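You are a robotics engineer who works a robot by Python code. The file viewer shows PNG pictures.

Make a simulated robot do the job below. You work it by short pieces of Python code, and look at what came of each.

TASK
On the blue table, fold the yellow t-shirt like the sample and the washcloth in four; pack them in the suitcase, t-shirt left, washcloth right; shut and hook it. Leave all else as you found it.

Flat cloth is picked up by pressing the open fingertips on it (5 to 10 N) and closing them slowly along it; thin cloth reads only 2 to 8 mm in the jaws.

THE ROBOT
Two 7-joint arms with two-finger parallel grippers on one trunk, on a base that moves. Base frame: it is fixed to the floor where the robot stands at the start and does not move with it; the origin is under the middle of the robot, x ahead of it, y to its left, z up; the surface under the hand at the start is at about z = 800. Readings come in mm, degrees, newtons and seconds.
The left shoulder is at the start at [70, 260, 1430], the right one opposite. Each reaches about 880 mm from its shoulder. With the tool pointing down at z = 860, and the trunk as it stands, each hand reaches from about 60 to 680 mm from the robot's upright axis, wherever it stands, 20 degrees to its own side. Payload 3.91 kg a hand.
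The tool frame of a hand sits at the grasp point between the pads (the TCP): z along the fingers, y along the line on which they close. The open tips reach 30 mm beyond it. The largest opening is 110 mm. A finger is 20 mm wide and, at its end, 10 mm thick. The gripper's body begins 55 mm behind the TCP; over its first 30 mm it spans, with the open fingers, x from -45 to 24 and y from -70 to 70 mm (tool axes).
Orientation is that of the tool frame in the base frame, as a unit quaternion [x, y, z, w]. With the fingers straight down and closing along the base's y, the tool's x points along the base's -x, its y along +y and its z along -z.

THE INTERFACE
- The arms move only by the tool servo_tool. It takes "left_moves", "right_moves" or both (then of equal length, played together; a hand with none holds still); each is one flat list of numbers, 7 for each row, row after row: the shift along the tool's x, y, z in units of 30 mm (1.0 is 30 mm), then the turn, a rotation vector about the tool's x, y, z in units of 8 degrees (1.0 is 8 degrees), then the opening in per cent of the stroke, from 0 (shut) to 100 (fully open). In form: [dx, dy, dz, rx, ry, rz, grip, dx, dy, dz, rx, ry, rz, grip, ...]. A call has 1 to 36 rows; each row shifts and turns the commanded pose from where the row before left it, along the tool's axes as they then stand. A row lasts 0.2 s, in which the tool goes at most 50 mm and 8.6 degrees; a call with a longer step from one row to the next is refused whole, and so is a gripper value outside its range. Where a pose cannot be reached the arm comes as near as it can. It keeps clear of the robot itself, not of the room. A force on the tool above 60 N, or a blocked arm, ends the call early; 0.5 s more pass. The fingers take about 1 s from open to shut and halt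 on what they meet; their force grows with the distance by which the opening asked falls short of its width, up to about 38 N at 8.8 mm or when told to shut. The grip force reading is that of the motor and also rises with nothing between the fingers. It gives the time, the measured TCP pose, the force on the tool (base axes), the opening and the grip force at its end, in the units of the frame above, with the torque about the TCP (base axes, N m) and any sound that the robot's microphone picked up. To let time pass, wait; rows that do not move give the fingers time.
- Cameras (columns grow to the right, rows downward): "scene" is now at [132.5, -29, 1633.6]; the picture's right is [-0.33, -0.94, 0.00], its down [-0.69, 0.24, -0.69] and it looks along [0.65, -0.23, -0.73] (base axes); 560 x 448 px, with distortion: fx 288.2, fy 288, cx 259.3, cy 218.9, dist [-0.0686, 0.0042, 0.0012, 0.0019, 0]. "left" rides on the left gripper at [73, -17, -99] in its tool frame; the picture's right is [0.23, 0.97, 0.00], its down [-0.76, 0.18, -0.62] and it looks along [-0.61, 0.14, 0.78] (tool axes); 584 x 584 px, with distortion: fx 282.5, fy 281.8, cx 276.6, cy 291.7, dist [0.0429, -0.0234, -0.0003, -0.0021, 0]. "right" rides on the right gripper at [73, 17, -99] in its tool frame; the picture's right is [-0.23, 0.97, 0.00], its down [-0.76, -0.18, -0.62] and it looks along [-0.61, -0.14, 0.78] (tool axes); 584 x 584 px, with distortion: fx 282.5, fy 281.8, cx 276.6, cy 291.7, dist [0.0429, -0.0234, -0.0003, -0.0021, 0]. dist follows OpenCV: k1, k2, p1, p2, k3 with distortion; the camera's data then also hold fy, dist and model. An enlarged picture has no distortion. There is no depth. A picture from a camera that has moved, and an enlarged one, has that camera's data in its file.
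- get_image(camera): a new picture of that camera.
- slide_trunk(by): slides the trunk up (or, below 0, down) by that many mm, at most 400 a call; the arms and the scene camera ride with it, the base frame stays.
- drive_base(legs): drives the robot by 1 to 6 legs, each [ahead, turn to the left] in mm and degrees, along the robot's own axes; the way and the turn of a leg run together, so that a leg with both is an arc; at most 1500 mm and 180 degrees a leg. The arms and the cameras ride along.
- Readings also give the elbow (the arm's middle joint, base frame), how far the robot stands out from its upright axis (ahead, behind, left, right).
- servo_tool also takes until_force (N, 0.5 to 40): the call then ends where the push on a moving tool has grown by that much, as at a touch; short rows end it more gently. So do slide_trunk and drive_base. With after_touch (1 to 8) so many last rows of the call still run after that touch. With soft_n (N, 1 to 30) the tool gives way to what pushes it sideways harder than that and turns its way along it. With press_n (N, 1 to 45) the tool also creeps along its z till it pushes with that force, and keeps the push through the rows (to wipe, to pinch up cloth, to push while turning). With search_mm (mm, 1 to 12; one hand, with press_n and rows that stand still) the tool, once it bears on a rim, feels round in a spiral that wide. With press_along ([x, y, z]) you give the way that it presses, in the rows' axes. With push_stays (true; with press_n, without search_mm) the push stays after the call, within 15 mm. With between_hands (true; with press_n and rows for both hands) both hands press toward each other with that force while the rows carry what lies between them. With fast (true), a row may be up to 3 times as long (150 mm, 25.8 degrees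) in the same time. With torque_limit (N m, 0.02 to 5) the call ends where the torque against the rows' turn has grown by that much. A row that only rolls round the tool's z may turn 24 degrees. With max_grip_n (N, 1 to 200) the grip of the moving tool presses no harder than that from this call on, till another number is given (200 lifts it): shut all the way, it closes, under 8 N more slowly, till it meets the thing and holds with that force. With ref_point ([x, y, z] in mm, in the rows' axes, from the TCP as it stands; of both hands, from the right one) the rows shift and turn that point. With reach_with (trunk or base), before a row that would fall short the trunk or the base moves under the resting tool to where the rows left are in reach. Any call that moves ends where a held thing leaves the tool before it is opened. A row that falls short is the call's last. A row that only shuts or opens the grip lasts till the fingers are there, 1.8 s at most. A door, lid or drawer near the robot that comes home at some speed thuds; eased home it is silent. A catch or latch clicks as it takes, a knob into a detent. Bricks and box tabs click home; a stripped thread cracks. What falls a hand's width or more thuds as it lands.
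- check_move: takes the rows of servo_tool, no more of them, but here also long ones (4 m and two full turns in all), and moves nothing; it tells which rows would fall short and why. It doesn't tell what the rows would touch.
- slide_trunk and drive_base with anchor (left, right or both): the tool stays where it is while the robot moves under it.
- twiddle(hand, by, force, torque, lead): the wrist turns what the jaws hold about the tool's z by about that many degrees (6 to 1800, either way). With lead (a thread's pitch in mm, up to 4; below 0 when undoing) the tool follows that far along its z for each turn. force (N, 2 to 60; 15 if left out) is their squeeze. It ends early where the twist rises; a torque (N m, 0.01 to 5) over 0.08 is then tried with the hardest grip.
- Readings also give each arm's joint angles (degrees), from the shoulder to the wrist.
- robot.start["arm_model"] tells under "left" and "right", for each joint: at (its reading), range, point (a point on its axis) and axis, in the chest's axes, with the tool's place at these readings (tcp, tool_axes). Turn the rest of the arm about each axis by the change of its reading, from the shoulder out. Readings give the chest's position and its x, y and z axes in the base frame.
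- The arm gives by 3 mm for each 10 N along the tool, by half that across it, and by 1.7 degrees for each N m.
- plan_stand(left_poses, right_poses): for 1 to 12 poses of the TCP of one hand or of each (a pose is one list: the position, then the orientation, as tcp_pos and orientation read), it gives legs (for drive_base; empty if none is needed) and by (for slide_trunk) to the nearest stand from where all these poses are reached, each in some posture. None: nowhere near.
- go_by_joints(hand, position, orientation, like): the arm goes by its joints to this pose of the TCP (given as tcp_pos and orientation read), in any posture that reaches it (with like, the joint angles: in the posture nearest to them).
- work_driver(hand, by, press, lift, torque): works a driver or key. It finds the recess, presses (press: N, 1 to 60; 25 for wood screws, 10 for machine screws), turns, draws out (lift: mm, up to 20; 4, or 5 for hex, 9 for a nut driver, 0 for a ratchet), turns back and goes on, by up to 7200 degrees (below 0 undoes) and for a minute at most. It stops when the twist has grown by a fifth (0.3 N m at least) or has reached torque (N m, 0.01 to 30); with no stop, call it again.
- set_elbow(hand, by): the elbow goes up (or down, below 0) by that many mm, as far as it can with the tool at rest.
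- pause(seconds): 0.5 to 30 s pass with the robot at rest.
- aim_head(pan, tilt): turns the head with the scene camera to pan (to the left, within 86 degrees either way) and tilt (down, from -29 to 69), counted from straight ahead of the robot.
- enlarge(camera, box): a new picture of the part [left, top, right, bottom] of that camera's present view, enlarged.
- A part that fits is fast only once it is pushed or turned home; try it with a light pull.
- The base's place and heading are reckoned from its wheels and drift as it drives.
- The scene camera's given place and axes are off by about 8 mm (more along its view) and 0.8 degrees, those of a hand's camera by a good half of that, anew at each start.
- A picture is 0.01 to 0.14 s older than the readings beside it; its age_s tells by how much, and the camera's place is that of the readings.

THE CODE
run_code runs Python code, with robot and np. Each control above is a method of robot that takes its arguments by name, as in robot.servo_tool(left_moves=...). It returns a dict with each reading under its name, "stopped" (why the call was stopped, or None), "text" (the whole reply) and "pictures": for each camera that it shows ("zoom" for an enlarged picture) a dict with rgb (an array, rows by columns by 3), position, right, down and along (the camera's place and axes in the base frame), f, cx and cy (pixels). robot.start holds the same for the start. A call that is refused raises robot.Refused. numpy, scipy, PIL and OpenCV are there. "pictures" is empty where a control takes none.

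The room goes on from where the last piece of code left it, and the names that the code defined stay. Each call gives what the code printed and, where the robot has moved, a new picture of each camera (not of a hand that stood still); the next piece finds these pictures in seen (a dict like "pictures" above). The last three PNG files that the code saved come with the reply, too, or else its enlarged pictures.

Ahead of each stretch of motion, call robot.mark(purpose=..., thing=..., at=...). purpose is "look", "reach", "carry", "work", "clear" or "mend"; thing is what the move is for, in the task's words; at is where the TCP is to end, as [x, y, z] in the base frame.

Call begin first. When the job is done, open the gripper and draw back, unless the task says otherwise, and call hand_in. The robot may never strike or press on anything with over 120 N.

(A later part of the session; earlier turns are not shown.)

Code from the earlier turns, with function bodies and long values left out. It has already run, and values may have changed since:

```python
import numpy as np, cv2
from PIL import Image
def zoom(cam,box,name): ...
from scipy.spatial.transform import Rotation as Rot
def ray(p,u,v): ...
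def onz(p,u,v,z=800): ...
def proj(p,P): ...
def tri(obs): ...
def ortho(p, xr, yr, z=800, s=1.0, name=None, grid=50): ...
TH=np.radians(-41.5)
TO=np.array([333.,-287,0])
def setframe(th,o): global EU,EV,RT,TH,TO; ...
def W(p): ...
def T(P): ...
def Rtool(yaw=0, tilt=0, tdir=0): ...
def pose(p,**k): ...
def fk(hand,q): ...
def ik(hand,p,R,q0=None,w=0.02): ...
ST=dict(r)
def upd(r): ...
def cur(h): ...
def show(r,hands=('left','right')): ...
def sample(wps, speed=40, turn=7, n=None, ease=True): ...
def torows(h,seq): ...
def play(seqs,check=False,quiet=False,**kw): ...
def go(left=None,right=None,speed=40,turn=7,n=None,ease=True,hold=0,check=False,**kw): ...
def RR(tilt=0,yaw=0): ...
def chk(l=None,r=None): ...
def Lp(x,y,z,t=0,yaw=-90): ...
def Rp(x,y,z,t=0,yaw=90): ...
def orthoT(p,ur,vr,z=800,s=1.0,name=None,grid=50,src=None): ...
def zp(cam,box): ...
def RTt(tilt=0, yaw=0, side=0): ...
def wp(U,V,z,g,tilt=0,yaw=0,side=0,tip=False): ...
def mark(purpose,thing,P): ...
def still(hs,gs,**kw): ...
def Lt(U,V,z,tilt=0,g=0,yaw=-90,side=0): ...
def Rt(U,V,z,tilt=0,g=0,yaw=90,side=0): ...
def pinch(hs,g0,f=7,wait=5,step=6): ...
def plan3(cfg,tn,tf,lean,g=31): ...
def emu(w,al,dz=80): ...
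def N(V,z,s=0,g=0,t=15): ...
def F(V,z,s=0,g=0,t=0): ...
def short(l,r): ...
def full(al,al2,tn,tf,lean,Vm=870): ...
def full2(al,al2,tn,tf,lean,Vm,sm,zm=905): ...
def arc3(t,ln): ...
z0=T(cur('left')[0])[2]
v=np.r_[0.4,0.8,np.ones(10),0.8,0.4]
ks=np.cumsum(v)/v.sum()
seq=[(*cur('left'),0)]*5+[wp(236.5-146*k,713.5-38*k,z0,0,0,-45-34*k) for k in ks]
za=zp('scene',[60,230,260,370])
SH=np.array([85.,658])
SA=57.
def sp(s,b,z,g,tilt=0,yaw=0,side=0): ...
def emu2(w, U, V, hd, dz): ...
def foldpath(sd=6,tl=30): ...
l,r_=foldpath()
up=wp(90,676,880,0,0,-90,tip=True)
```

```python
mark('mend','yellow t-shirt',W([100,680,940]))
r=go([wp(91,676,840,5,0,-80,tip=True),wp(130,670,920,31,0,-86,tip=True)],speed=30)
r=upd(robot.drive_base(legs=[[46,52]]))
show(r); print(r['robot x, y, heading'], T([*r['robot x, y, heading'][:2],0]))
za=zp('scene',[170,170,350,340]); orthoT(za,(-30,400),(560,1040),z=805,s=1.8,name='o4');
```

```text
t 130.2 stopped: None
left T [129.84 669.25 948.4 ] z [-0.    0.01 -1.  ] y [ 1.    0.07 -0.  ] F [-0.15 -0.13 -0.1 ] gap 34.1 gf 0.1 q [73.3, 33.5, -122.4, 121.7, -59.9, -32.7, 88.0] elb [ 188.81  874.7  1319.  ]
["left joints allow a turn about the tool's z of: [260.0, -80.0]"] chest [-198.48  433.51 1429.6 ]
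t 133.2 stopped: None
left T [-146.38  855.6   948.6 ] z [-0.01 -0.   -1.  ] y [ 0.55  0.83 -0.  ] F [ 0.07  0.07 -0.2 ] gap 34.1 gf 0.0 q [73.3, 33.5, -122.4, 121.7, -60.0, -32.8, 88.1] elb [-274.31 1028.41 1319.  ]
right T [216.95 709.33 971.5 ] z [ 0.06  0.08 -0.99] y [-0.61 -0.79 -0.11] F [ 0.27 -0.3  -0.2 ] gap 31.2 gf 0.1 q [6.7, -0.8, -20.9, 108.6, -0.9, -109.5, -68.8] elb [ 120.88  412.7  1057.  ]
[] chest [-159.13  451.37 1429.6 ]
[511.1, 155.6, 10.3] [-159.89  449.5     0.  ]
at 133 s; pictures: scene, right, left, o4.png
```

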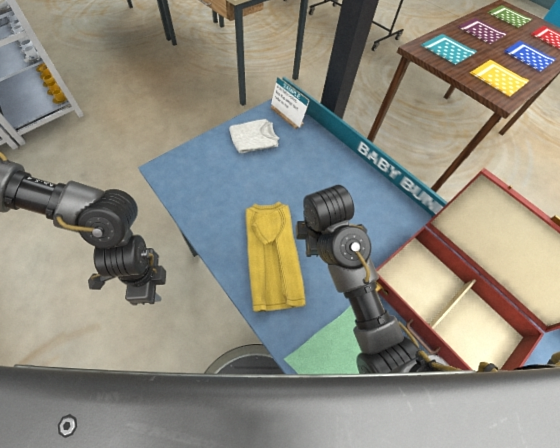

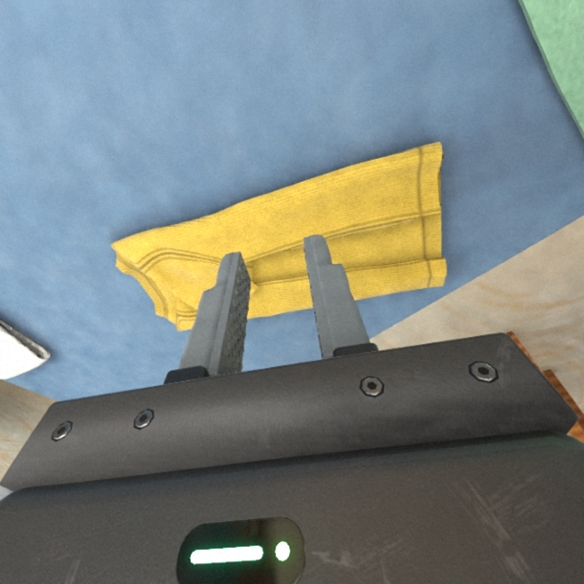

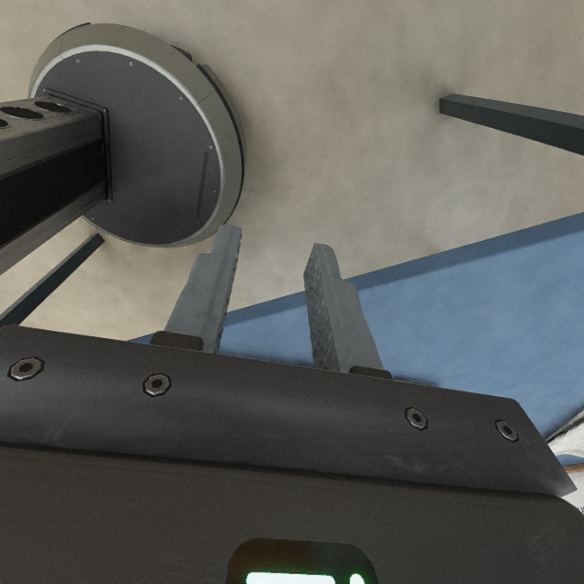

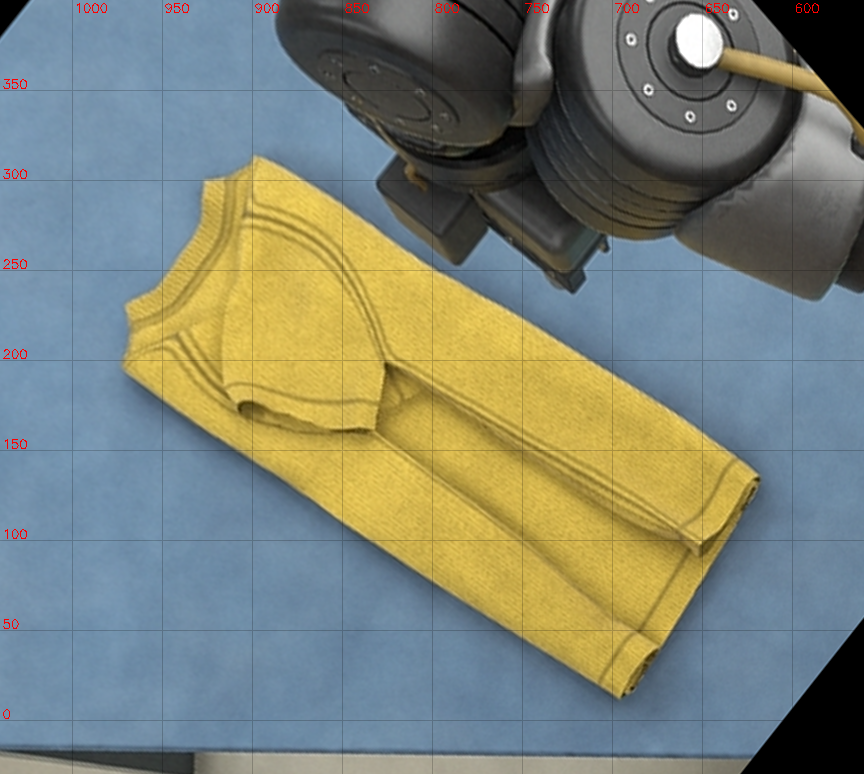

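```python
SH=np.array([82.,654]); SA=56.4
lw=[sp(314,52,950,31,0,-90,-6)]; rw=[sp(314,-52,950,31,0,90,6)]
c=go(lw,rw,check=True)
if 'every row' in c['text']:
    mark('mend','yellow t-shirt',sp(314,52,803,0)[0])
    r=go(lw,rw)
    r=upd(robot.slide_trunk(by=-100)); show(r)
def orthoS(p,sr,br,z=805,s=3,grid=20,name=None):
    global TH,TO
    th,to=TH,TO.copy(); o=W([*SH,0]); setframe(th+np.radians(SA),o)
    try: im=orthoT(p,sr,br,z,s,name,grid)
    finally: setframe(th,to)
    return im
def S(P):
    a=np.radians(SA); d=T(P)-[*SH,0]; return np.array([d[0]*np.cos(a)+d[1]*np.sin(a),-d[0]*np.sin(a)+d[1]*np.cos(a),d[2]])
def gi(c): return robot.get_image(camera=c)['pictures'][c]
L13,R13=gi('left'),gi('right')
Image.fromarray(np.hstack([orthoS(L13,(200,390),(-100,100)),orthoS(R13,(200,390),(-100,100))])).save('o4.png')
```

```text
11 rows: every row is in reach
t 136.6 stopped: None
left T [210.03 945.94 980.  ] z [ 0.09 -0.06 -0.99] y [0.56 0.83 0.  ] F [-0.08 -0.21  0.1 ] gap 34.1 gf 0.1 q [77.0, -11.1, -118.1, 33.7, -59.4, 16.3, 56.8] elb [ -22.52  882.66 1334.  ]
right T [301.79 884.93 979.6 ] z [-0.09  0.06 -0.99] y [-0.55 -0.83  0.  ] F [ 0.2  -0.22  0.  ] gap 34.2 gf 0.1 q [38.4, -12.1, -5.2, 57.7, -2.4, -96.5, -80.9] elb [ 180.18  594.69 1160.  ]
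["left joints allow a turn about the tool's z of: [250.0, -140.0]", "right joints allow a turn about the tool's z of: [120.0, -240.0]"] chest [-159.61  451.75 1430.2 ]
t 138.4 stopped: None
left T [210.1  946.01 880.9 ] z [ 0.09 -0.06 -0.99] y [0.56 0.83 0.  ] F [-0.07 -0.07  0.1 ] gap 34.1 gf 0.0 q [77.6, -11.1, -119.9, 34.7, -58.2, 17.5, 58.5] elb [ -22.44  884.07 1237.  ]
right T [301.99 884.7  879.7 ] z [-0.09  0.06 -0.99] y [-0.55 -0.83  0.  ] F [-0.01 -0.14  0.2 ] gap 34.2 gf 0.1 q [38.4, -12.1, -5.1, 57.6, -2.3, -96.4, -81.0] elb [ 180.93  595.35 1060.  ]
[] chest [-159.92  451.34 1330.5 ]
at 138 s; pictures: scene, right, left, o4.png
```

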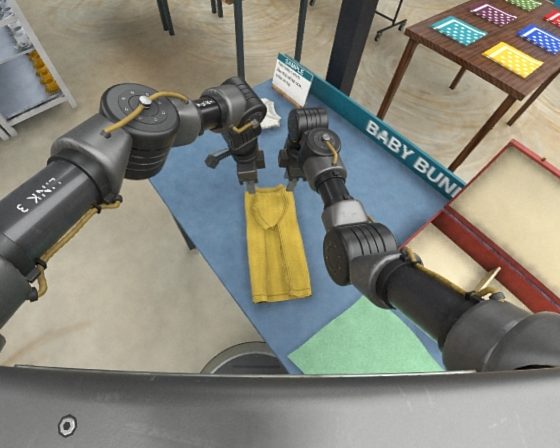

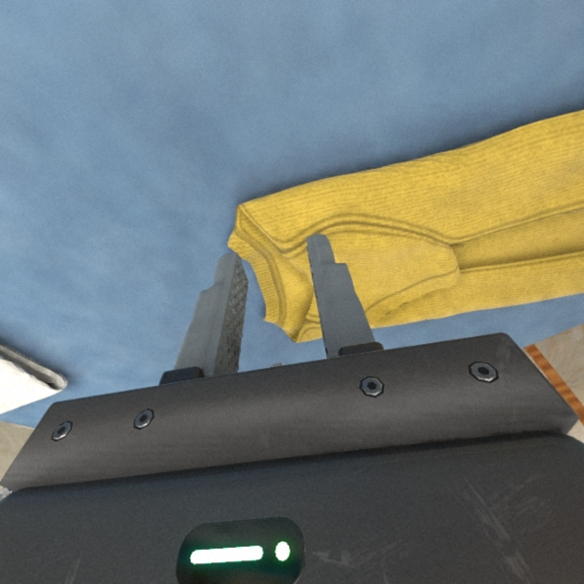

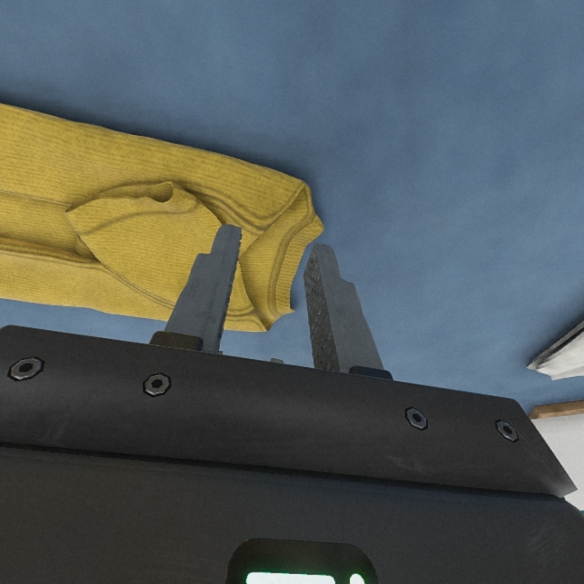

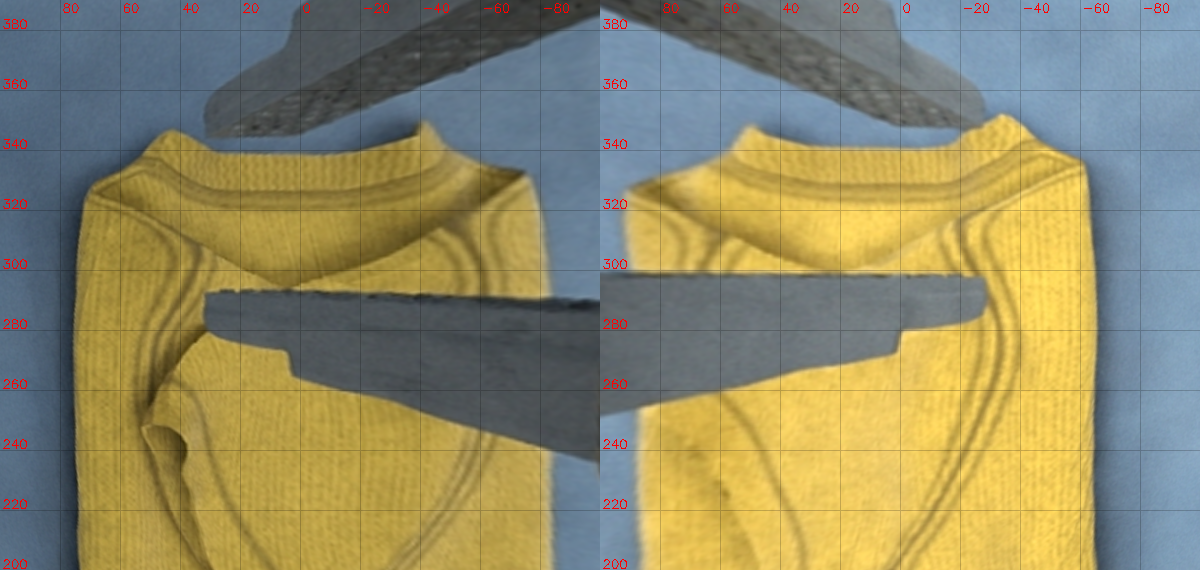

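```python
for tl,sd in [(-3,4),(-3,6),(0,4),(0,6)]:
    lw=[sp(312.5,55,809,31,tl,-90,-sd)]; rw=[sp(319,-47,809,31,tl,90,sd)]
    t=short(lw+[sp(312.5,55,799,31,tl,-90,-sd)],rw+[sp(319,-47,799,31,tl,90,sd)]); print(tl,sd,t)
    if 'every row' in t: break
if 'every row' in t:
    mark('mend','yellow t-shirt',lw[0][0])
    r=go(lw,rw,speed=18,quiet=True)
    r=pinch(['left','right'],31,f=7,wait=6)
    zoom('left',[180,130,400,350],'zb');zoom('right',[170,130,390,350],'zc');za=zoom('scene',[200,160,350,320],'za')
```

```text
-3 4 left hand would fall short: row 1, 2 (row 1: joint 3 at its end (1 is at the shoulder); short by 4.0 mm and 0.0 degrees; another posture of the arm reaches the last pose)
-3 6 every row is in reach
t 140.5 stopped: None
left T [207.27 946.04 834.1 ] z [ 0.06 -0.1  -0.99] y [ 0.55  0.83 -0.05] F [0.18 0.56 1.9 ] gap 34.0 gf 0.2 q [70.1, -19.1, -146.0, 16.8, -44.3, 41.7, 67.8] elb [ -10.68  833.06 1186.  ]
right T [300.78 892.71 834.3 ] z [-0.11  0.01 -0.99] y [-0.55 -0.83  0.05] F [0.15 0.13 1.6 ] gap 34.1 gf 0.0 q [43.4, -12.4, -4.4, 40.1, -2.1, -86.7, -80.7] elb [ 193.35  613.01 1083.  ]
['left hand out of reach, approached as far as the arm can: row 2 (row 2: joint 3 at its end (1 is at the shoulder); short by 0.0 mm and 0.0 degrees)', "left joints allow a turn about the tool's z of: [10.0, 0.0]", "right joints allow a turn about the tool's z of: [90.0, -130.0]"] chest [-159.78  451.19 1329.6 ]
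at 141 s; pictures: scene, right, left, zb.png, zc.png, za.png
```

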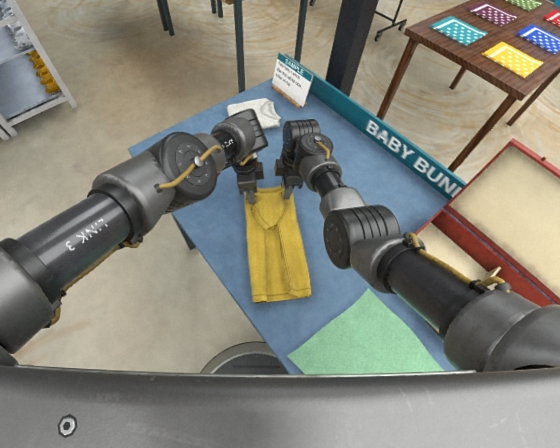

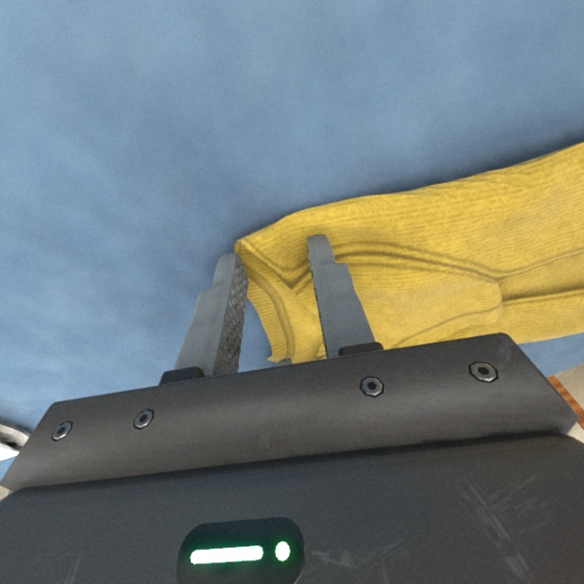

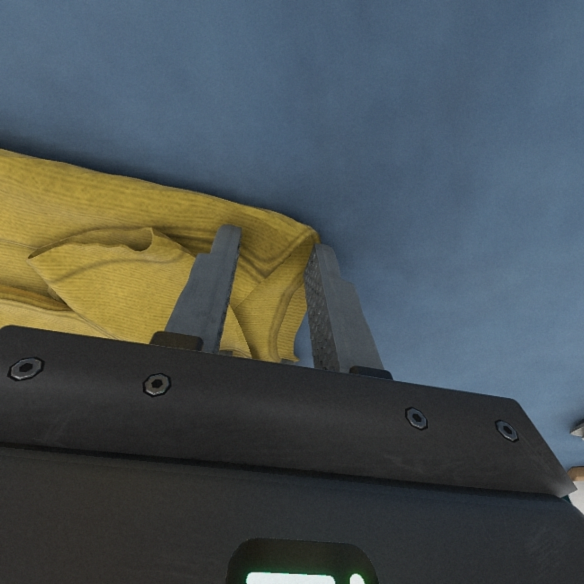

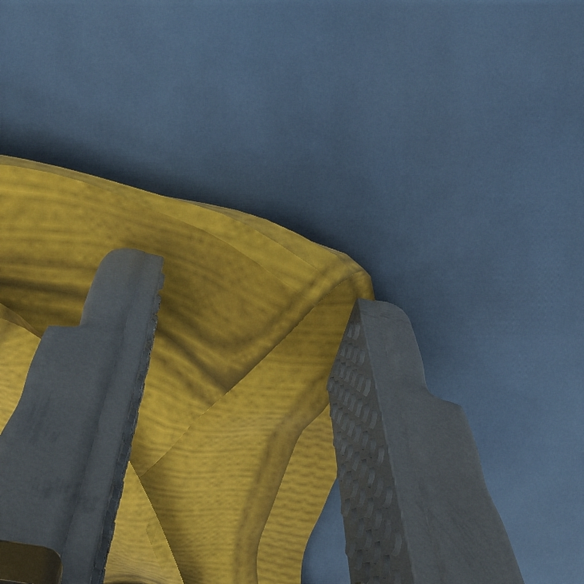

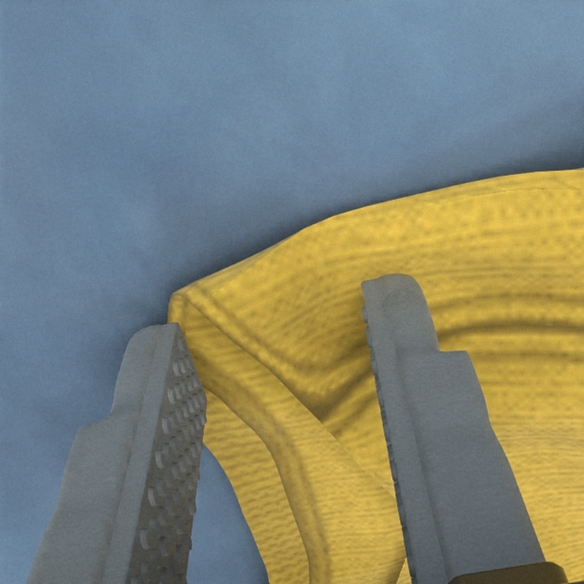

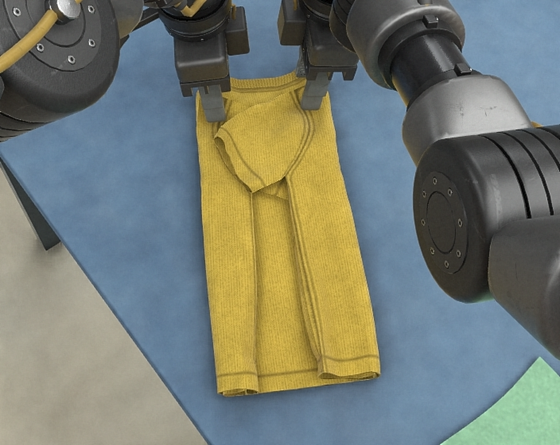

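```python
def mirror(w):
    x,y,h=ST['robot x, y, heading']; C=np.array([x,y,0]); Q=Rot.from_euler('z',h,degrees=True)
    M=np.diag([1,-1,1.]); p=Q.inv().apply(w[0]-C); R=(Q.inv()*w[1]).as_matrix()
    return (C+Q.apply(M@p),Q*Rot.from_matrix(M@R@M),w[2])
def foldpath(sd=6,tl=30):
    P=[(308,830,0,0),(292,870,5,0),(245,915,14,0),(187,930,20,0),(110,895,tl-3,0),(67,828,tl,0),(20,828,10,28),(12,880,10,28)]
    return [sp(s-3,55,z,g,t,-90,-sd) for s,z,t,g in P],[sp(s+3,-47,z,g,t,90,sd) for s,z,t,g in P]
l,r_=foldpath()
print('as is',short(l,r_))
away=sp(200,330,950,0,0,-90)
print('mirror',short([away]*(len(l)+1),[(*cur('right'),0)]+[mirror(w) for w in l]))
```

```text
as is every row is in reach
mirror right hand would fall short: row 4, 5, 6, 7, 8, 9 (row 4: the arm would meet the robot's body; short by 57.0 mm and 7.0 degrees; another posture of the arm reaches the last pose)
at 141 s; pictures: scene
```

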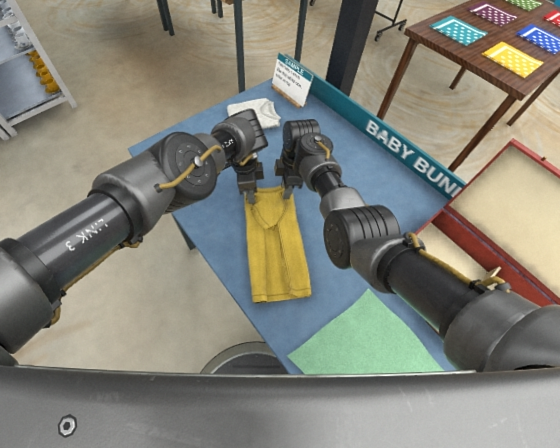

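```python
for tl in (-1,0,1):
    t=short([sp(312.5,55,805,31,tl,-90,-6),sp(312.5,55,795,31,tl,-90,-6)],None); print(tl,t)
    if 'every row' in t: break
if 'every row' in t:
    r=go([sp(312.5,55,805,31,tl,-90,-6)],n=2,quiet=True)
    r=pinch(['left','right'],31,f=7,wait=5)
    zoom('left',[180,130,400,350],'zb');zoom('right',[170,130,390,350],'zc');za=zoom('scene',[200,160,350,320],'za')
```

```text
-1 every row is in reach
t 150.5 stopped: None
left T [206.45 946.51 834.2 ] z [ 0.07 -0.07 -1.  ] y [ 0.55  0.83 -0.02] F [-0.78 -1.23  7.2 ] gap 6.5 gf 7.0 q [72.2, -17.4, -143.0, 23.1, -44.1, 35.7, 68.9] elb [ -12.73  845.93 1198.  ]
right T [299.58 892.72 834.1 ] z [-0.11  0.02 -0.99] y [-0.55 -0.83  0.05] F [-0.1  -0.49  7.5 ] gap 7.3 gf 5.1 q [43.6, -12.5, -4.1, 39.3, -2.3, -86.2, -80.6] elb [ 193.43  614.42 1084.  ]
["left joints allow a turn about the tool's z of: [240.0, -110.0]", "right joints allow a turn about the tool's z of: [100.0, -130.0]"] chest [-160.78  449.91 1330.1 ]
at 151 s; pictures: scene, right, left, zb.png, zc.png, za.png
```

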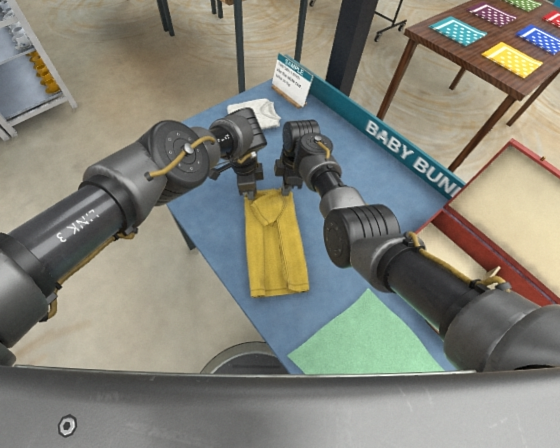

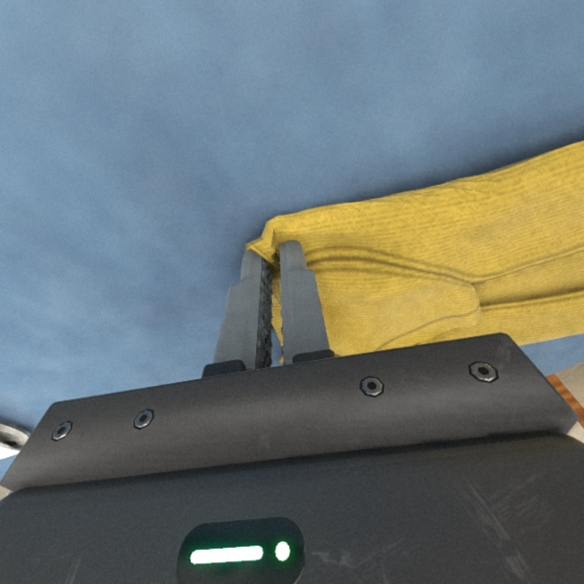

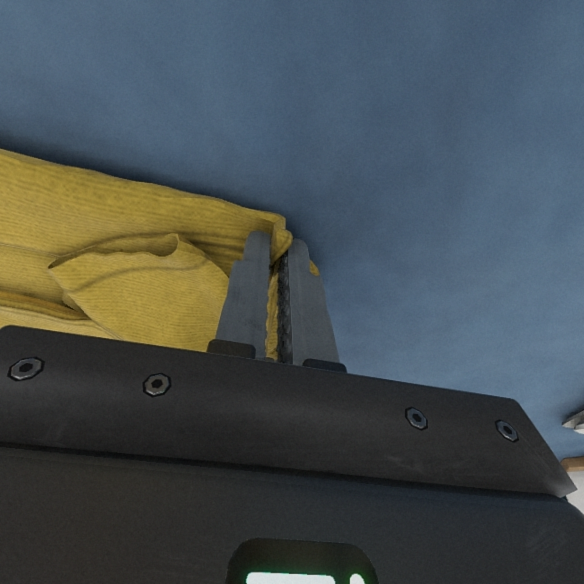

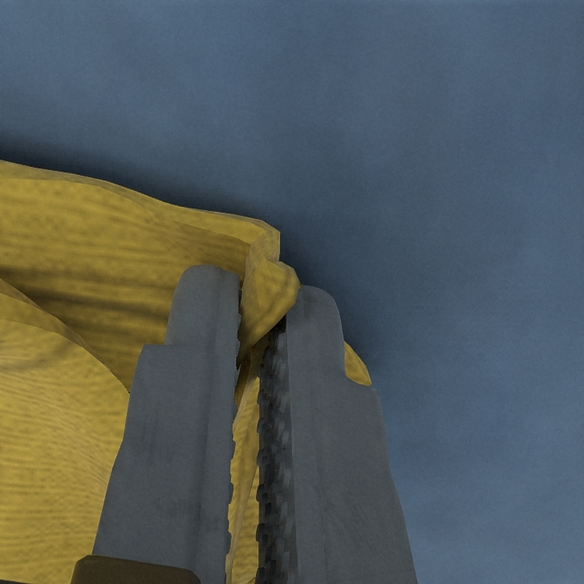

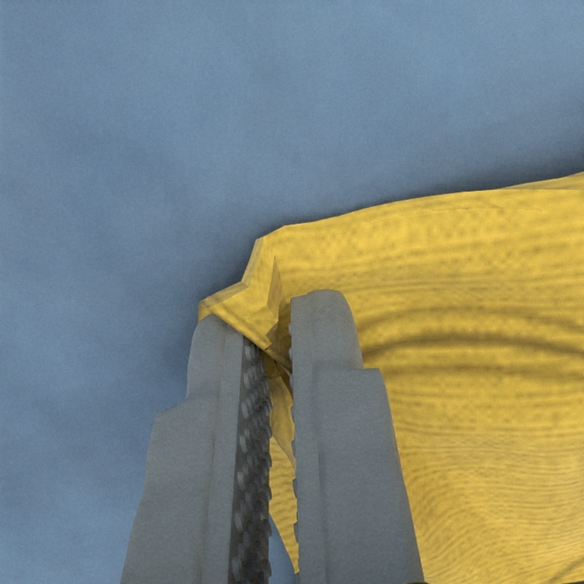

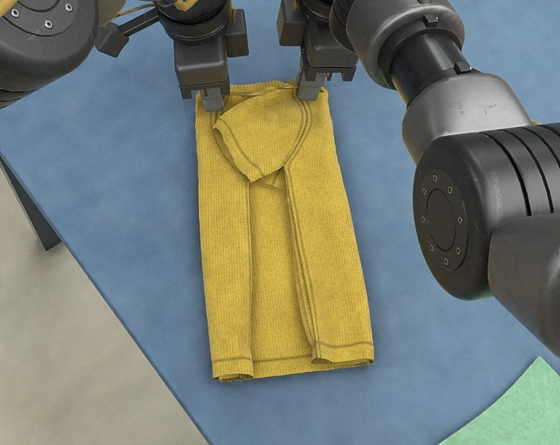

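```python
P=[(312,825,0),(296,868,5),(250,912,14),(187,927,20),(115,897,27),(78,858,30),(64,830,30)]
def off(s): return 3.2*(s-187)/125
l=[sp(s-off(s),55,z,0,t,-90,-6) for s,z,t in P]; rr=[sp(s+off(s),-47,z,0,t,90,6) for s,z,t in P]
sq=sample({'left':l,'right':rr},speed=22,turn=5)
for h in sq: sq[h]=[(*cur(h),0)]*2+sq[h]
c=play(sq,check=True)
if 'every row' in c['text']:
    mark('work','yellow t-shirt',l[-1][0])
    r=play(sq)
    zoom('left',[130,60,480,410],'zb');zoom('right',[100,60,450,410],'zc');za=zoom('scene',[200,200,350,320],'za')
```

```text
21 rows: every row is in reach
t 155.9 stopped: None
left T [ 63.2  729.92 852.9 ] z [ 0.35  0.37 -0.86] y [0.44 0.75 0.5 ] F [0.43 0.12 0.9 ] gap 3.9 gf 37.9 q [72.6, -18.7, -132.6, 105.8, -80.5, -51.0, 143.8] elb [  -4.11  836.2  1205.  ]
right T [149.32 664.58 853.4 ] z [ 0.2   0.47 -0.86] y [-0.52 -0.7  -0.5 ] F [0.37 0.19 0.2 ] gap 3.2 gf 37.7 q [18.9, 31.9, -70.8, 122.6, -13.3, -81.4, -4.5] elb [ 298.57  329.58 1015.  ]
["left joints allow a turn about the tool's z of: [320.0, -30.0]", "right joints allow a turn about the tool's z of: [260.0, -230.0]"] chest [-159.28  451.38 1329.9 ]
at 156 s; pictures: scene, right, left, zb.png, zc.png, za.png
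```

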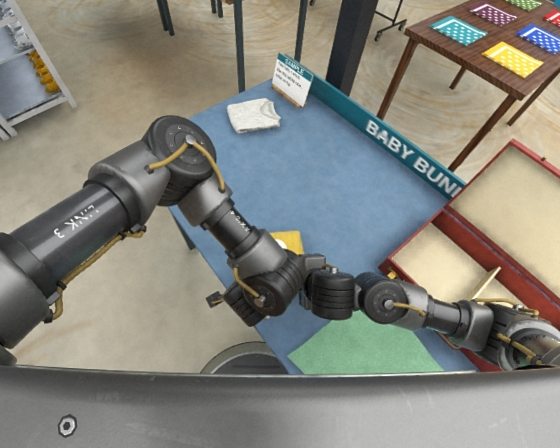

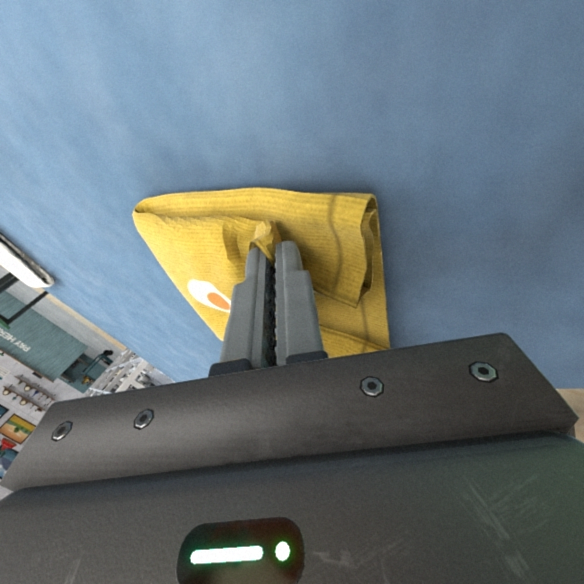

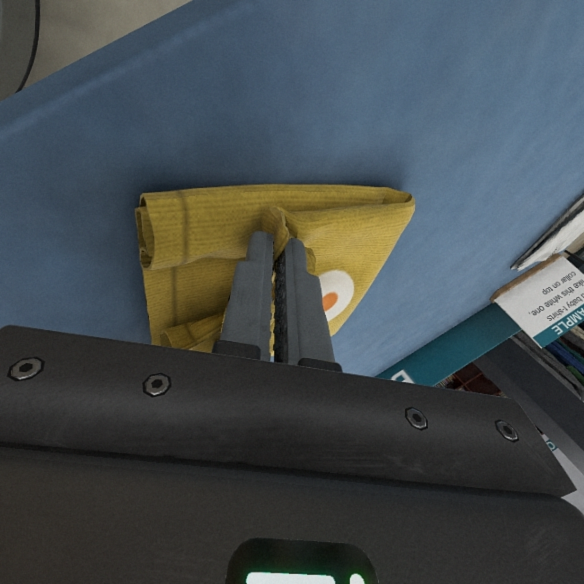

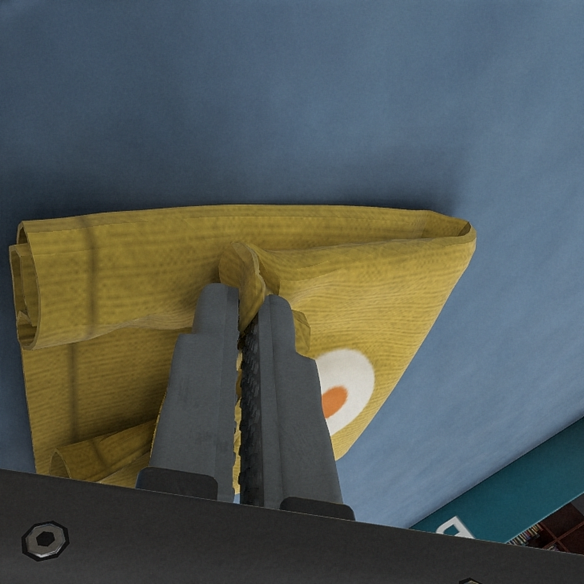

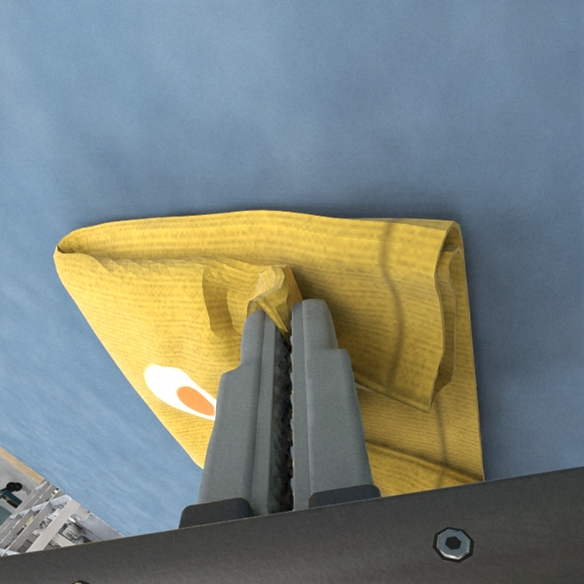

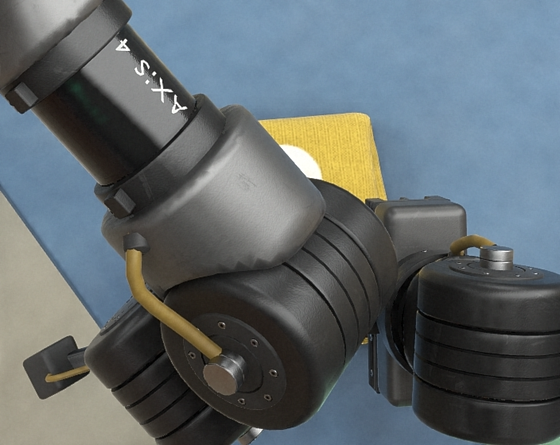

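```python
L14,R14=gi('left'),gi('right')
Image.fromarray(np.hstack([orthoS(L14,(-20,220),(-100,110),z=808),orthoS(R14,(-20,220),(-100,110),z=808)])).save('o4.png')
for h in ('left','right'):
    p,R=cur(h); print(h,S(p+R.apply([0,0,30.])))
```

```text
left [ 67.88  54.93 827.09]
right [ 61.03 -47.35 827.55]
at 156 s; pictures: o4.png
```

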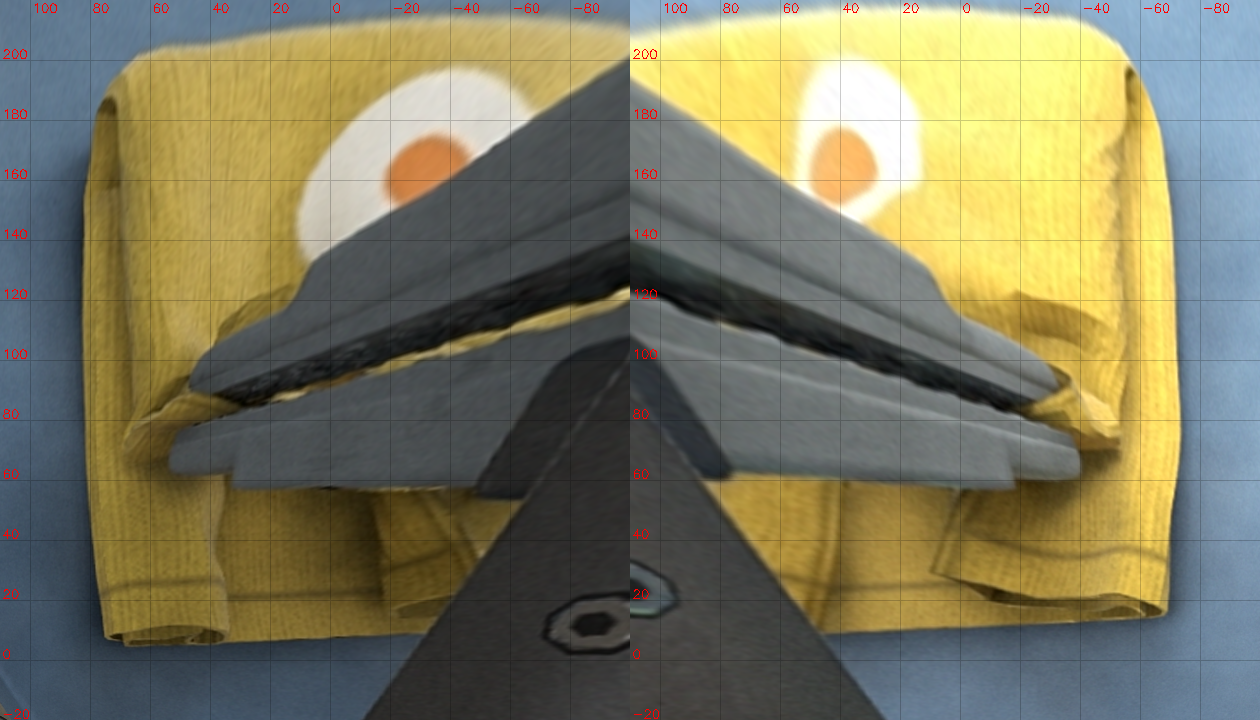

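```python
def rel(tend):
    P=[(63,828,28,12),(58,828,23,24),(50,826,17,26),(39,823,max(11,tend),26),(27,821,max(5,tend),26),(14,820,tend,26),(2,821,tend,26),(-6,830,tend,26),(-10,855,tend+4,26),(-12,885,tend+10,26)]
    return {'left':[sp(s+3,55,z,g,t,-90,-6) for s,z,t,g in P],'right':[sp(s-3,-47,z,g,t,90,6) for s,z,t,g in P]}
for te in (0,4,8,12):
    sq=rel(te); print(te); c=play(sq,check=True)
    if 'every row' in c['text']: break
if 'every row' in c['text']:
    mark('clear','yellow t-shirt',sq['left'][-1][0])
    r=play(sq)
    zoom('left',[230,120,560,450],'zb');zoom('right',[20,120,350,450],'zc');za=zoom('scene',[200,200,350,320],'za')
```

```text
0
10 rows: every row is in reach
t 158.5 stopped: None
left T [ 25.28 675.14 914.4 ] z [ 0.19  0.08 -0.98] y [0.53 0.83 0.17] F [-0.2   0.22  0.4 ] gap 28.3 gf 0.0 q [80.5, -13.3, -120.0, 121.7, -74.4, -33.7, 140.8] elb [ -12.33  875.66 1255.  ]
right T [113.15 609.48 914.8 ] z [ 0.01  0.2  -0.98] y [-0.56 -0.81 -0.17] F [ 0.32 -0.52 -0.6 ] gap 28.1 gf 0.1 q [-14.5, -3.6, -20.8, 135.6, -13.2, -112.8, -63.6] elb [ 19.25 314.78 958.  ]
["left joints allow a turn about the tool's z of: [310.0, -30.0]", "right joints allow a turn about the tool's z of: [20.0, -110.0]"] chest [-159.45  450.82 1329.8 ]
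at 159 s; pictures: scene, right, left, zb.png, zc.png, za.png
```

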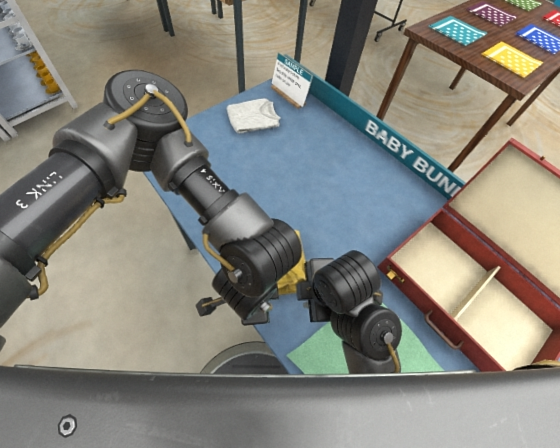

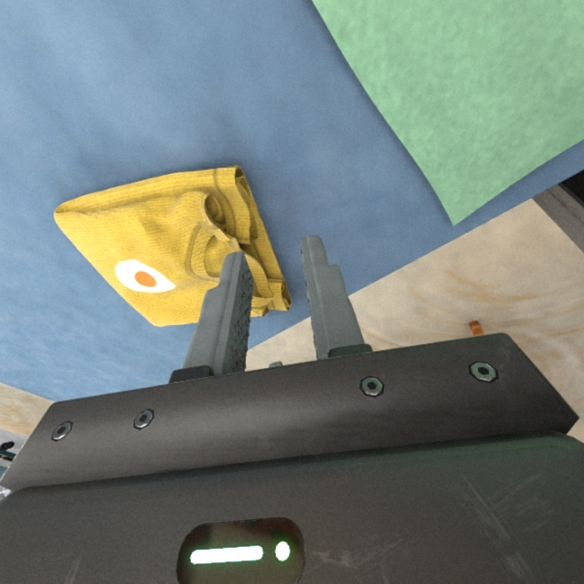

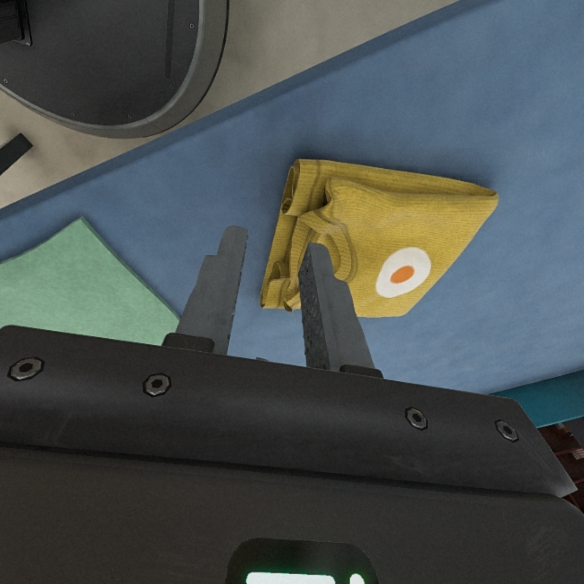

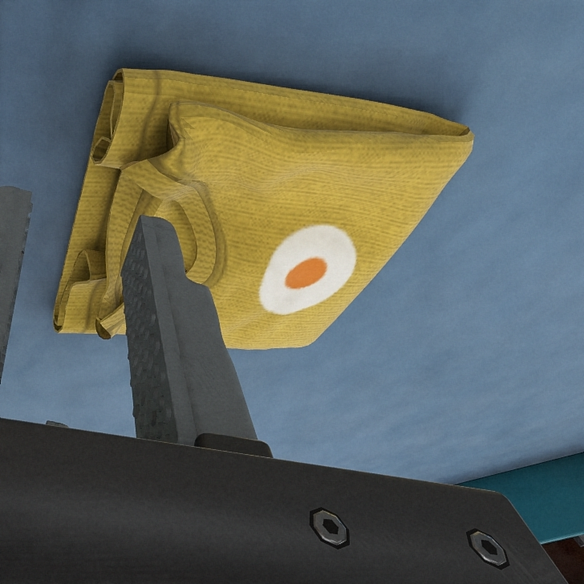

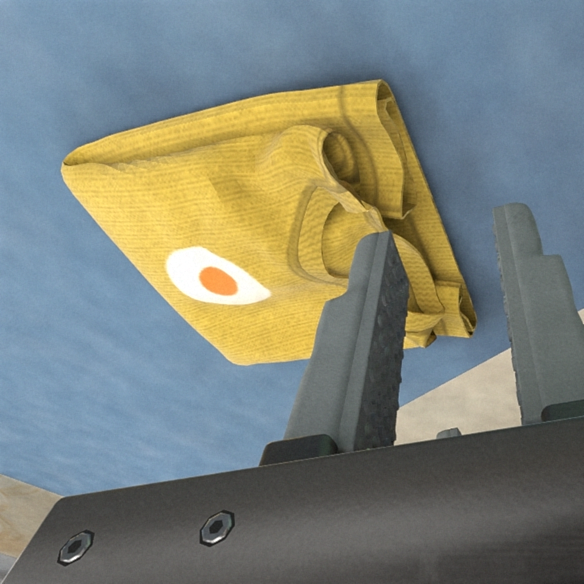

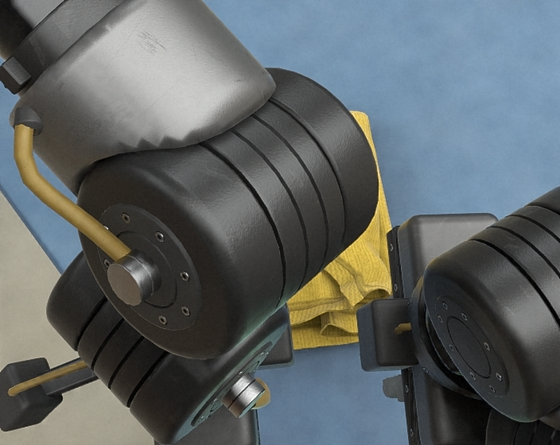

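```python
zl=zoom('left',[250,140,510,340],'zb');zr=zoom('right',[45,145,305,345],'zc')
Image.fromarray(np.hstack([orthoS(zl,(-20,220),(-100,110),z=822),orthoS(zr,(-20,220),(-100,110),z=822)])).save('o4.png')
L15,R15=gi('left'),gi('right')
X=tri([(L15,403,274),(R15,145,279)]);print('print',S(X[0]),X[1])
```

```text
print [131.03   5.11 832.41] [0.03165171871006859, 0.03165171870983903]
at 159 s; pictures: zb.png, zc.png, o4.png
```

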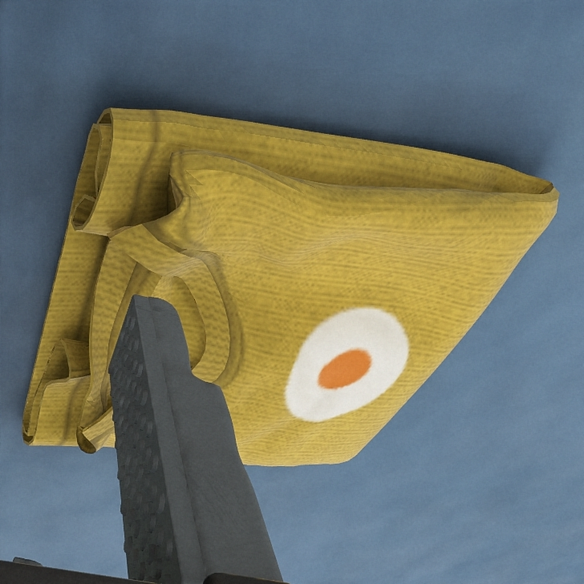

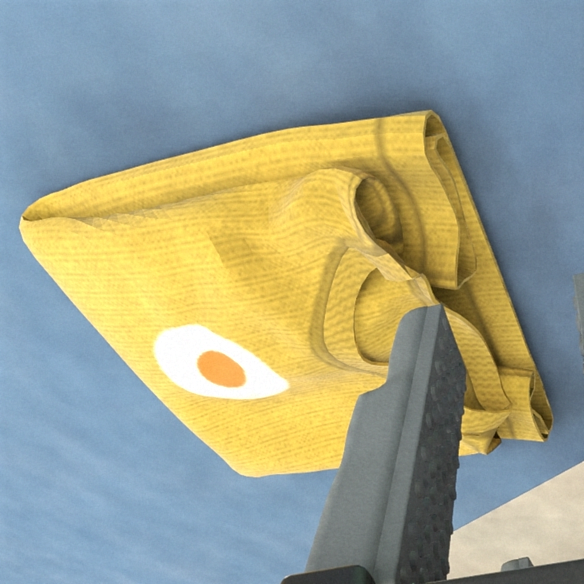

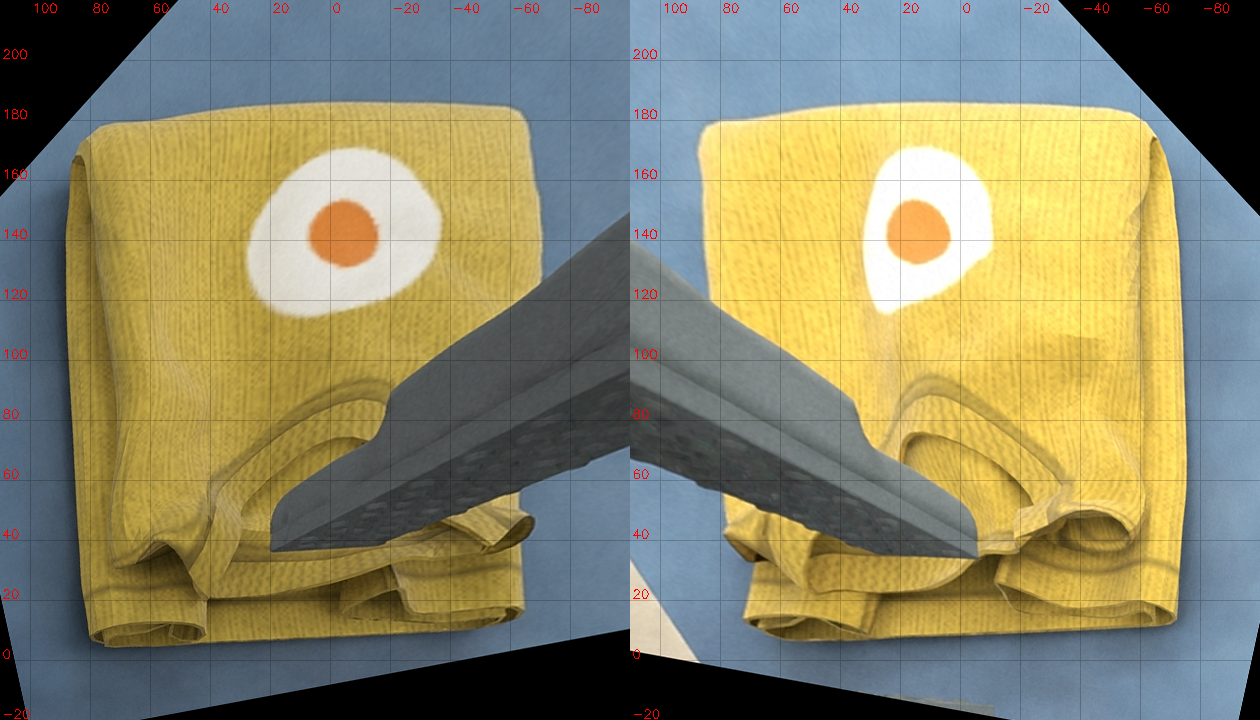

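```python
def wcpath(near,yn,yf,d,tn=0):
    # d=-1: lay toward -V
    V0=420; Ve=V0+(d*62) ; Vt=Ve-d*125
    P=[(V0,850),(V0,803),(V0,880),(Vt,945),((Vt+Ve)/2,875),(Ve,808),(Ve,860)]
    n=[wp(20,V,z,0,tn*(z-803)/142,yn,tip=True) for V,z in P]; f=[wp(258,V,z,0,0,yf,tip=True) for V,z in P]
    return (n,f) if near=='left' else (f,n)
def here(h,dz=0): p,R=cur(h); return (p,R,0)
import itertools
for U,V in [(-229,416)]:
  for near,yn,yf,d in [('left',0,180,-1),('left',0,180,1),('left',-179,180,-1),('left',-179,180,1),('right',0,-179,-1),('right',0,-179,1),('right',179,0,1),('right',179,-179,1),('left',0,0,-1),('right',0,0,1)]:
    l,r_=wcpath(near,yn,yf,d)
    ul,ur=(20,258) if near=='left' else (258,20)
    yl,yr=(yn,yf) if near=='left' else (yf,yn)
    l=[wp((ul+90)/2,560,900,0,10,(yl-90)/2,tip=True)]+l; r_=[wp((ur+90)/2,290,900,0,10,(yr+90)/2,tip=True)]+r_
    print(near,yn,yf,d,short([emu2(w,U,V,0,100) for w in l],[emu2(w,U,V,0,100) for w in r_]))
```

```text
left 0 180 -1 left hand would fall short: row 2, 4, 5, 6, 7, 8 (row 2: joint 5, 7 at its end (1 is at the shoulder); short by 110.0 mm and 34.0 degrees; the last pose is in reach with the trunk moved by 50.0 mm)
right hand would fall short: row 2, 3, 4, 5, 6, 7, 8 (row 2: the arm would meet the robot's body; short by 52.0 mm and 15.0 degrees; another posture of the arm reaches the last pose)
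left 0 180 1 left hand would fall short: row 2, 4, 5, 6, 7, 8 (row 2: joint 5, 7 at its end (1 is at the shoulder); short by 110.0 mm and 34.0 degrees; another posture of the arm reaches the last pose)
right hand would fall short: row 2, 3, 4, 5, 6, 7, 8 (row 2: the arm would meet the robot's body; short by 52.0 mm and 15.0 degrees; another posture of the arm reaches the last pose)
left -179 180 -1 right hand would fall short: row 2, 3, 4, 5, 6, 7, 8 (row 2: the arm would meet the robot's body; short by 52.0 mm and 15.0 degrees; another posture of the arm reaches the last pose)
left -179 180 1 left hand would fall short: row 5 (row 5: the arm would meet the other arm; short by 8.0 mm and 0.0 degrees; another posture of the arm reaches the last pose)
right hand would fall short: row 2, 3, 4, 5, 6, 7, 8 (row 2: the arm would meet the robot's body; short by 52.0 mm and 15.0 degrees; another posture of the arm reaches the last pose)
right 0 -179 -1 left hand would fall short: row 7 (row 7: the arm would meet the robot's body; short by 13.0 mm and 0.0 degrees; another posture of the arm reaches the last pose)
right hand would fall short: row 1, 2, 3, 4, 5, 6, 7, 8 (row 1: the arm would meet the robot's body; short by 48.0 mm and 27.0 degrees; the last pose is in reach with the trunk moved by 100.0 mm)
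right 0 -179 1 right hand would fall short: row 1, 2, 3, 4, 5, 6, 7, 8 (row 1: the arm would meet the robot's body; short by 48.0 mm and 27.0 degrees; the last pose is in reach with the trunk moved by 100.0 mm)
right 179 0 1 right hand would fall short: row 5 (row 5: joint 6 at its end (1 is at the shoulder); short by 11.0 mm and 0.0 degrees; the last pose is in reach with the trunk moved by -450.0 mm)
right 179 -179 1 right hand would fall short: row 5 (row 5: joint 6 at its end (1 is at the shoulder); short by 11.0 mm and 0.0 degrees; the last pose is in reach with the trunk moved by -450.0 mm)
left 0 0 -1 left hand would fall short: row 2, 4, 5, 6, 7, 8 (row 2: joint 5, 7 at its end (1 is at the shoulder); short by 110.0 mm and 34.0 degrees; the last pose is in reach with the trunk moved by 50.0 mm)
right hand would fall short: row 2, 3, 4 (row 2: the arm would meet the robot's body; short by 44.0 mm and 12.0 degrees; another posture of the arm reaches the last pose)
right 0 0 1 right hand would fall short: row 1, 2, 3, 4, 5, 6, 7, 8 (row 1: the arm would meet the robot's body; short by 48.0 mm and 27.0 degrees; the last pose is in reach with the trunk moved by 100.0 mm)
at 159 s; pictures: scene
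```

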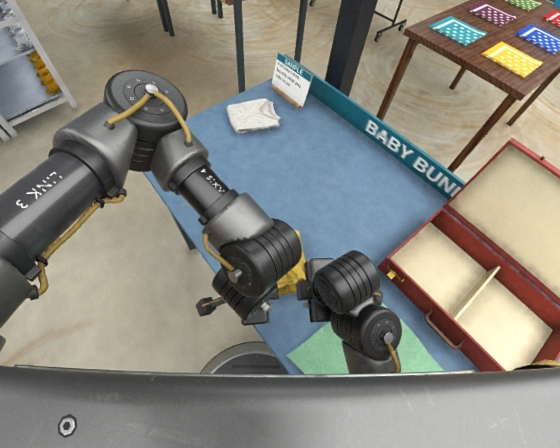

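```python
mark('reach','washcloth',W([258,420,880]))
r=upd(robot.slide_trunk(by=100))
r=upd(robot.drive_base(legs=[[-85,-51.8]]))
show(r); print(r['robot x, y, heading'], T([*r['robot x, y, heading'][:2],0]))
s16,L16,R16=gi('scene'),gi('left'),gi('right')
Image.fromarray(np.hstack([orthoT(p,(-30,350),(250,600),z=802,s=1.2) for p in (L16,s16,R16)])).save('o4.png')
za=zoom('scene',[110,240,230,336],'za')
```

```text
t 163.6 stopped: None
left T [  56.67  405.3  1014.5 ] z [ 0.18 -0.1  -0.98] y [0.98 0.09 0.17] F [-0.14  0.01  0.3 ] gap 28.3 gf 0.1 q [80.7, -13.4, -119.9, 121.7, -74.4, -33.4, 140.8] elb [ 192.72  556.37 1355.  ]
right T [  57.44  296.36 1015.2 ] z [ 0.17  0.11 -0.98] y [-0.98 -0.04 -0.17] F [-0.03 -0.42 -0.1 ] gap 28.1 gf 0.1 q [-14.6, -3.6, -20.8, 135.9, -13.4, -112.8, -63.5] elb [-234.16  190.72 1057.  ]
[] chest [-234.07  415.78 1429.1 ]
[434.4, 180.5, -42.3] [-233.83  417.33    0.  ]
at 164 s; pictures: scene, right, left, o4.png, za.png
```

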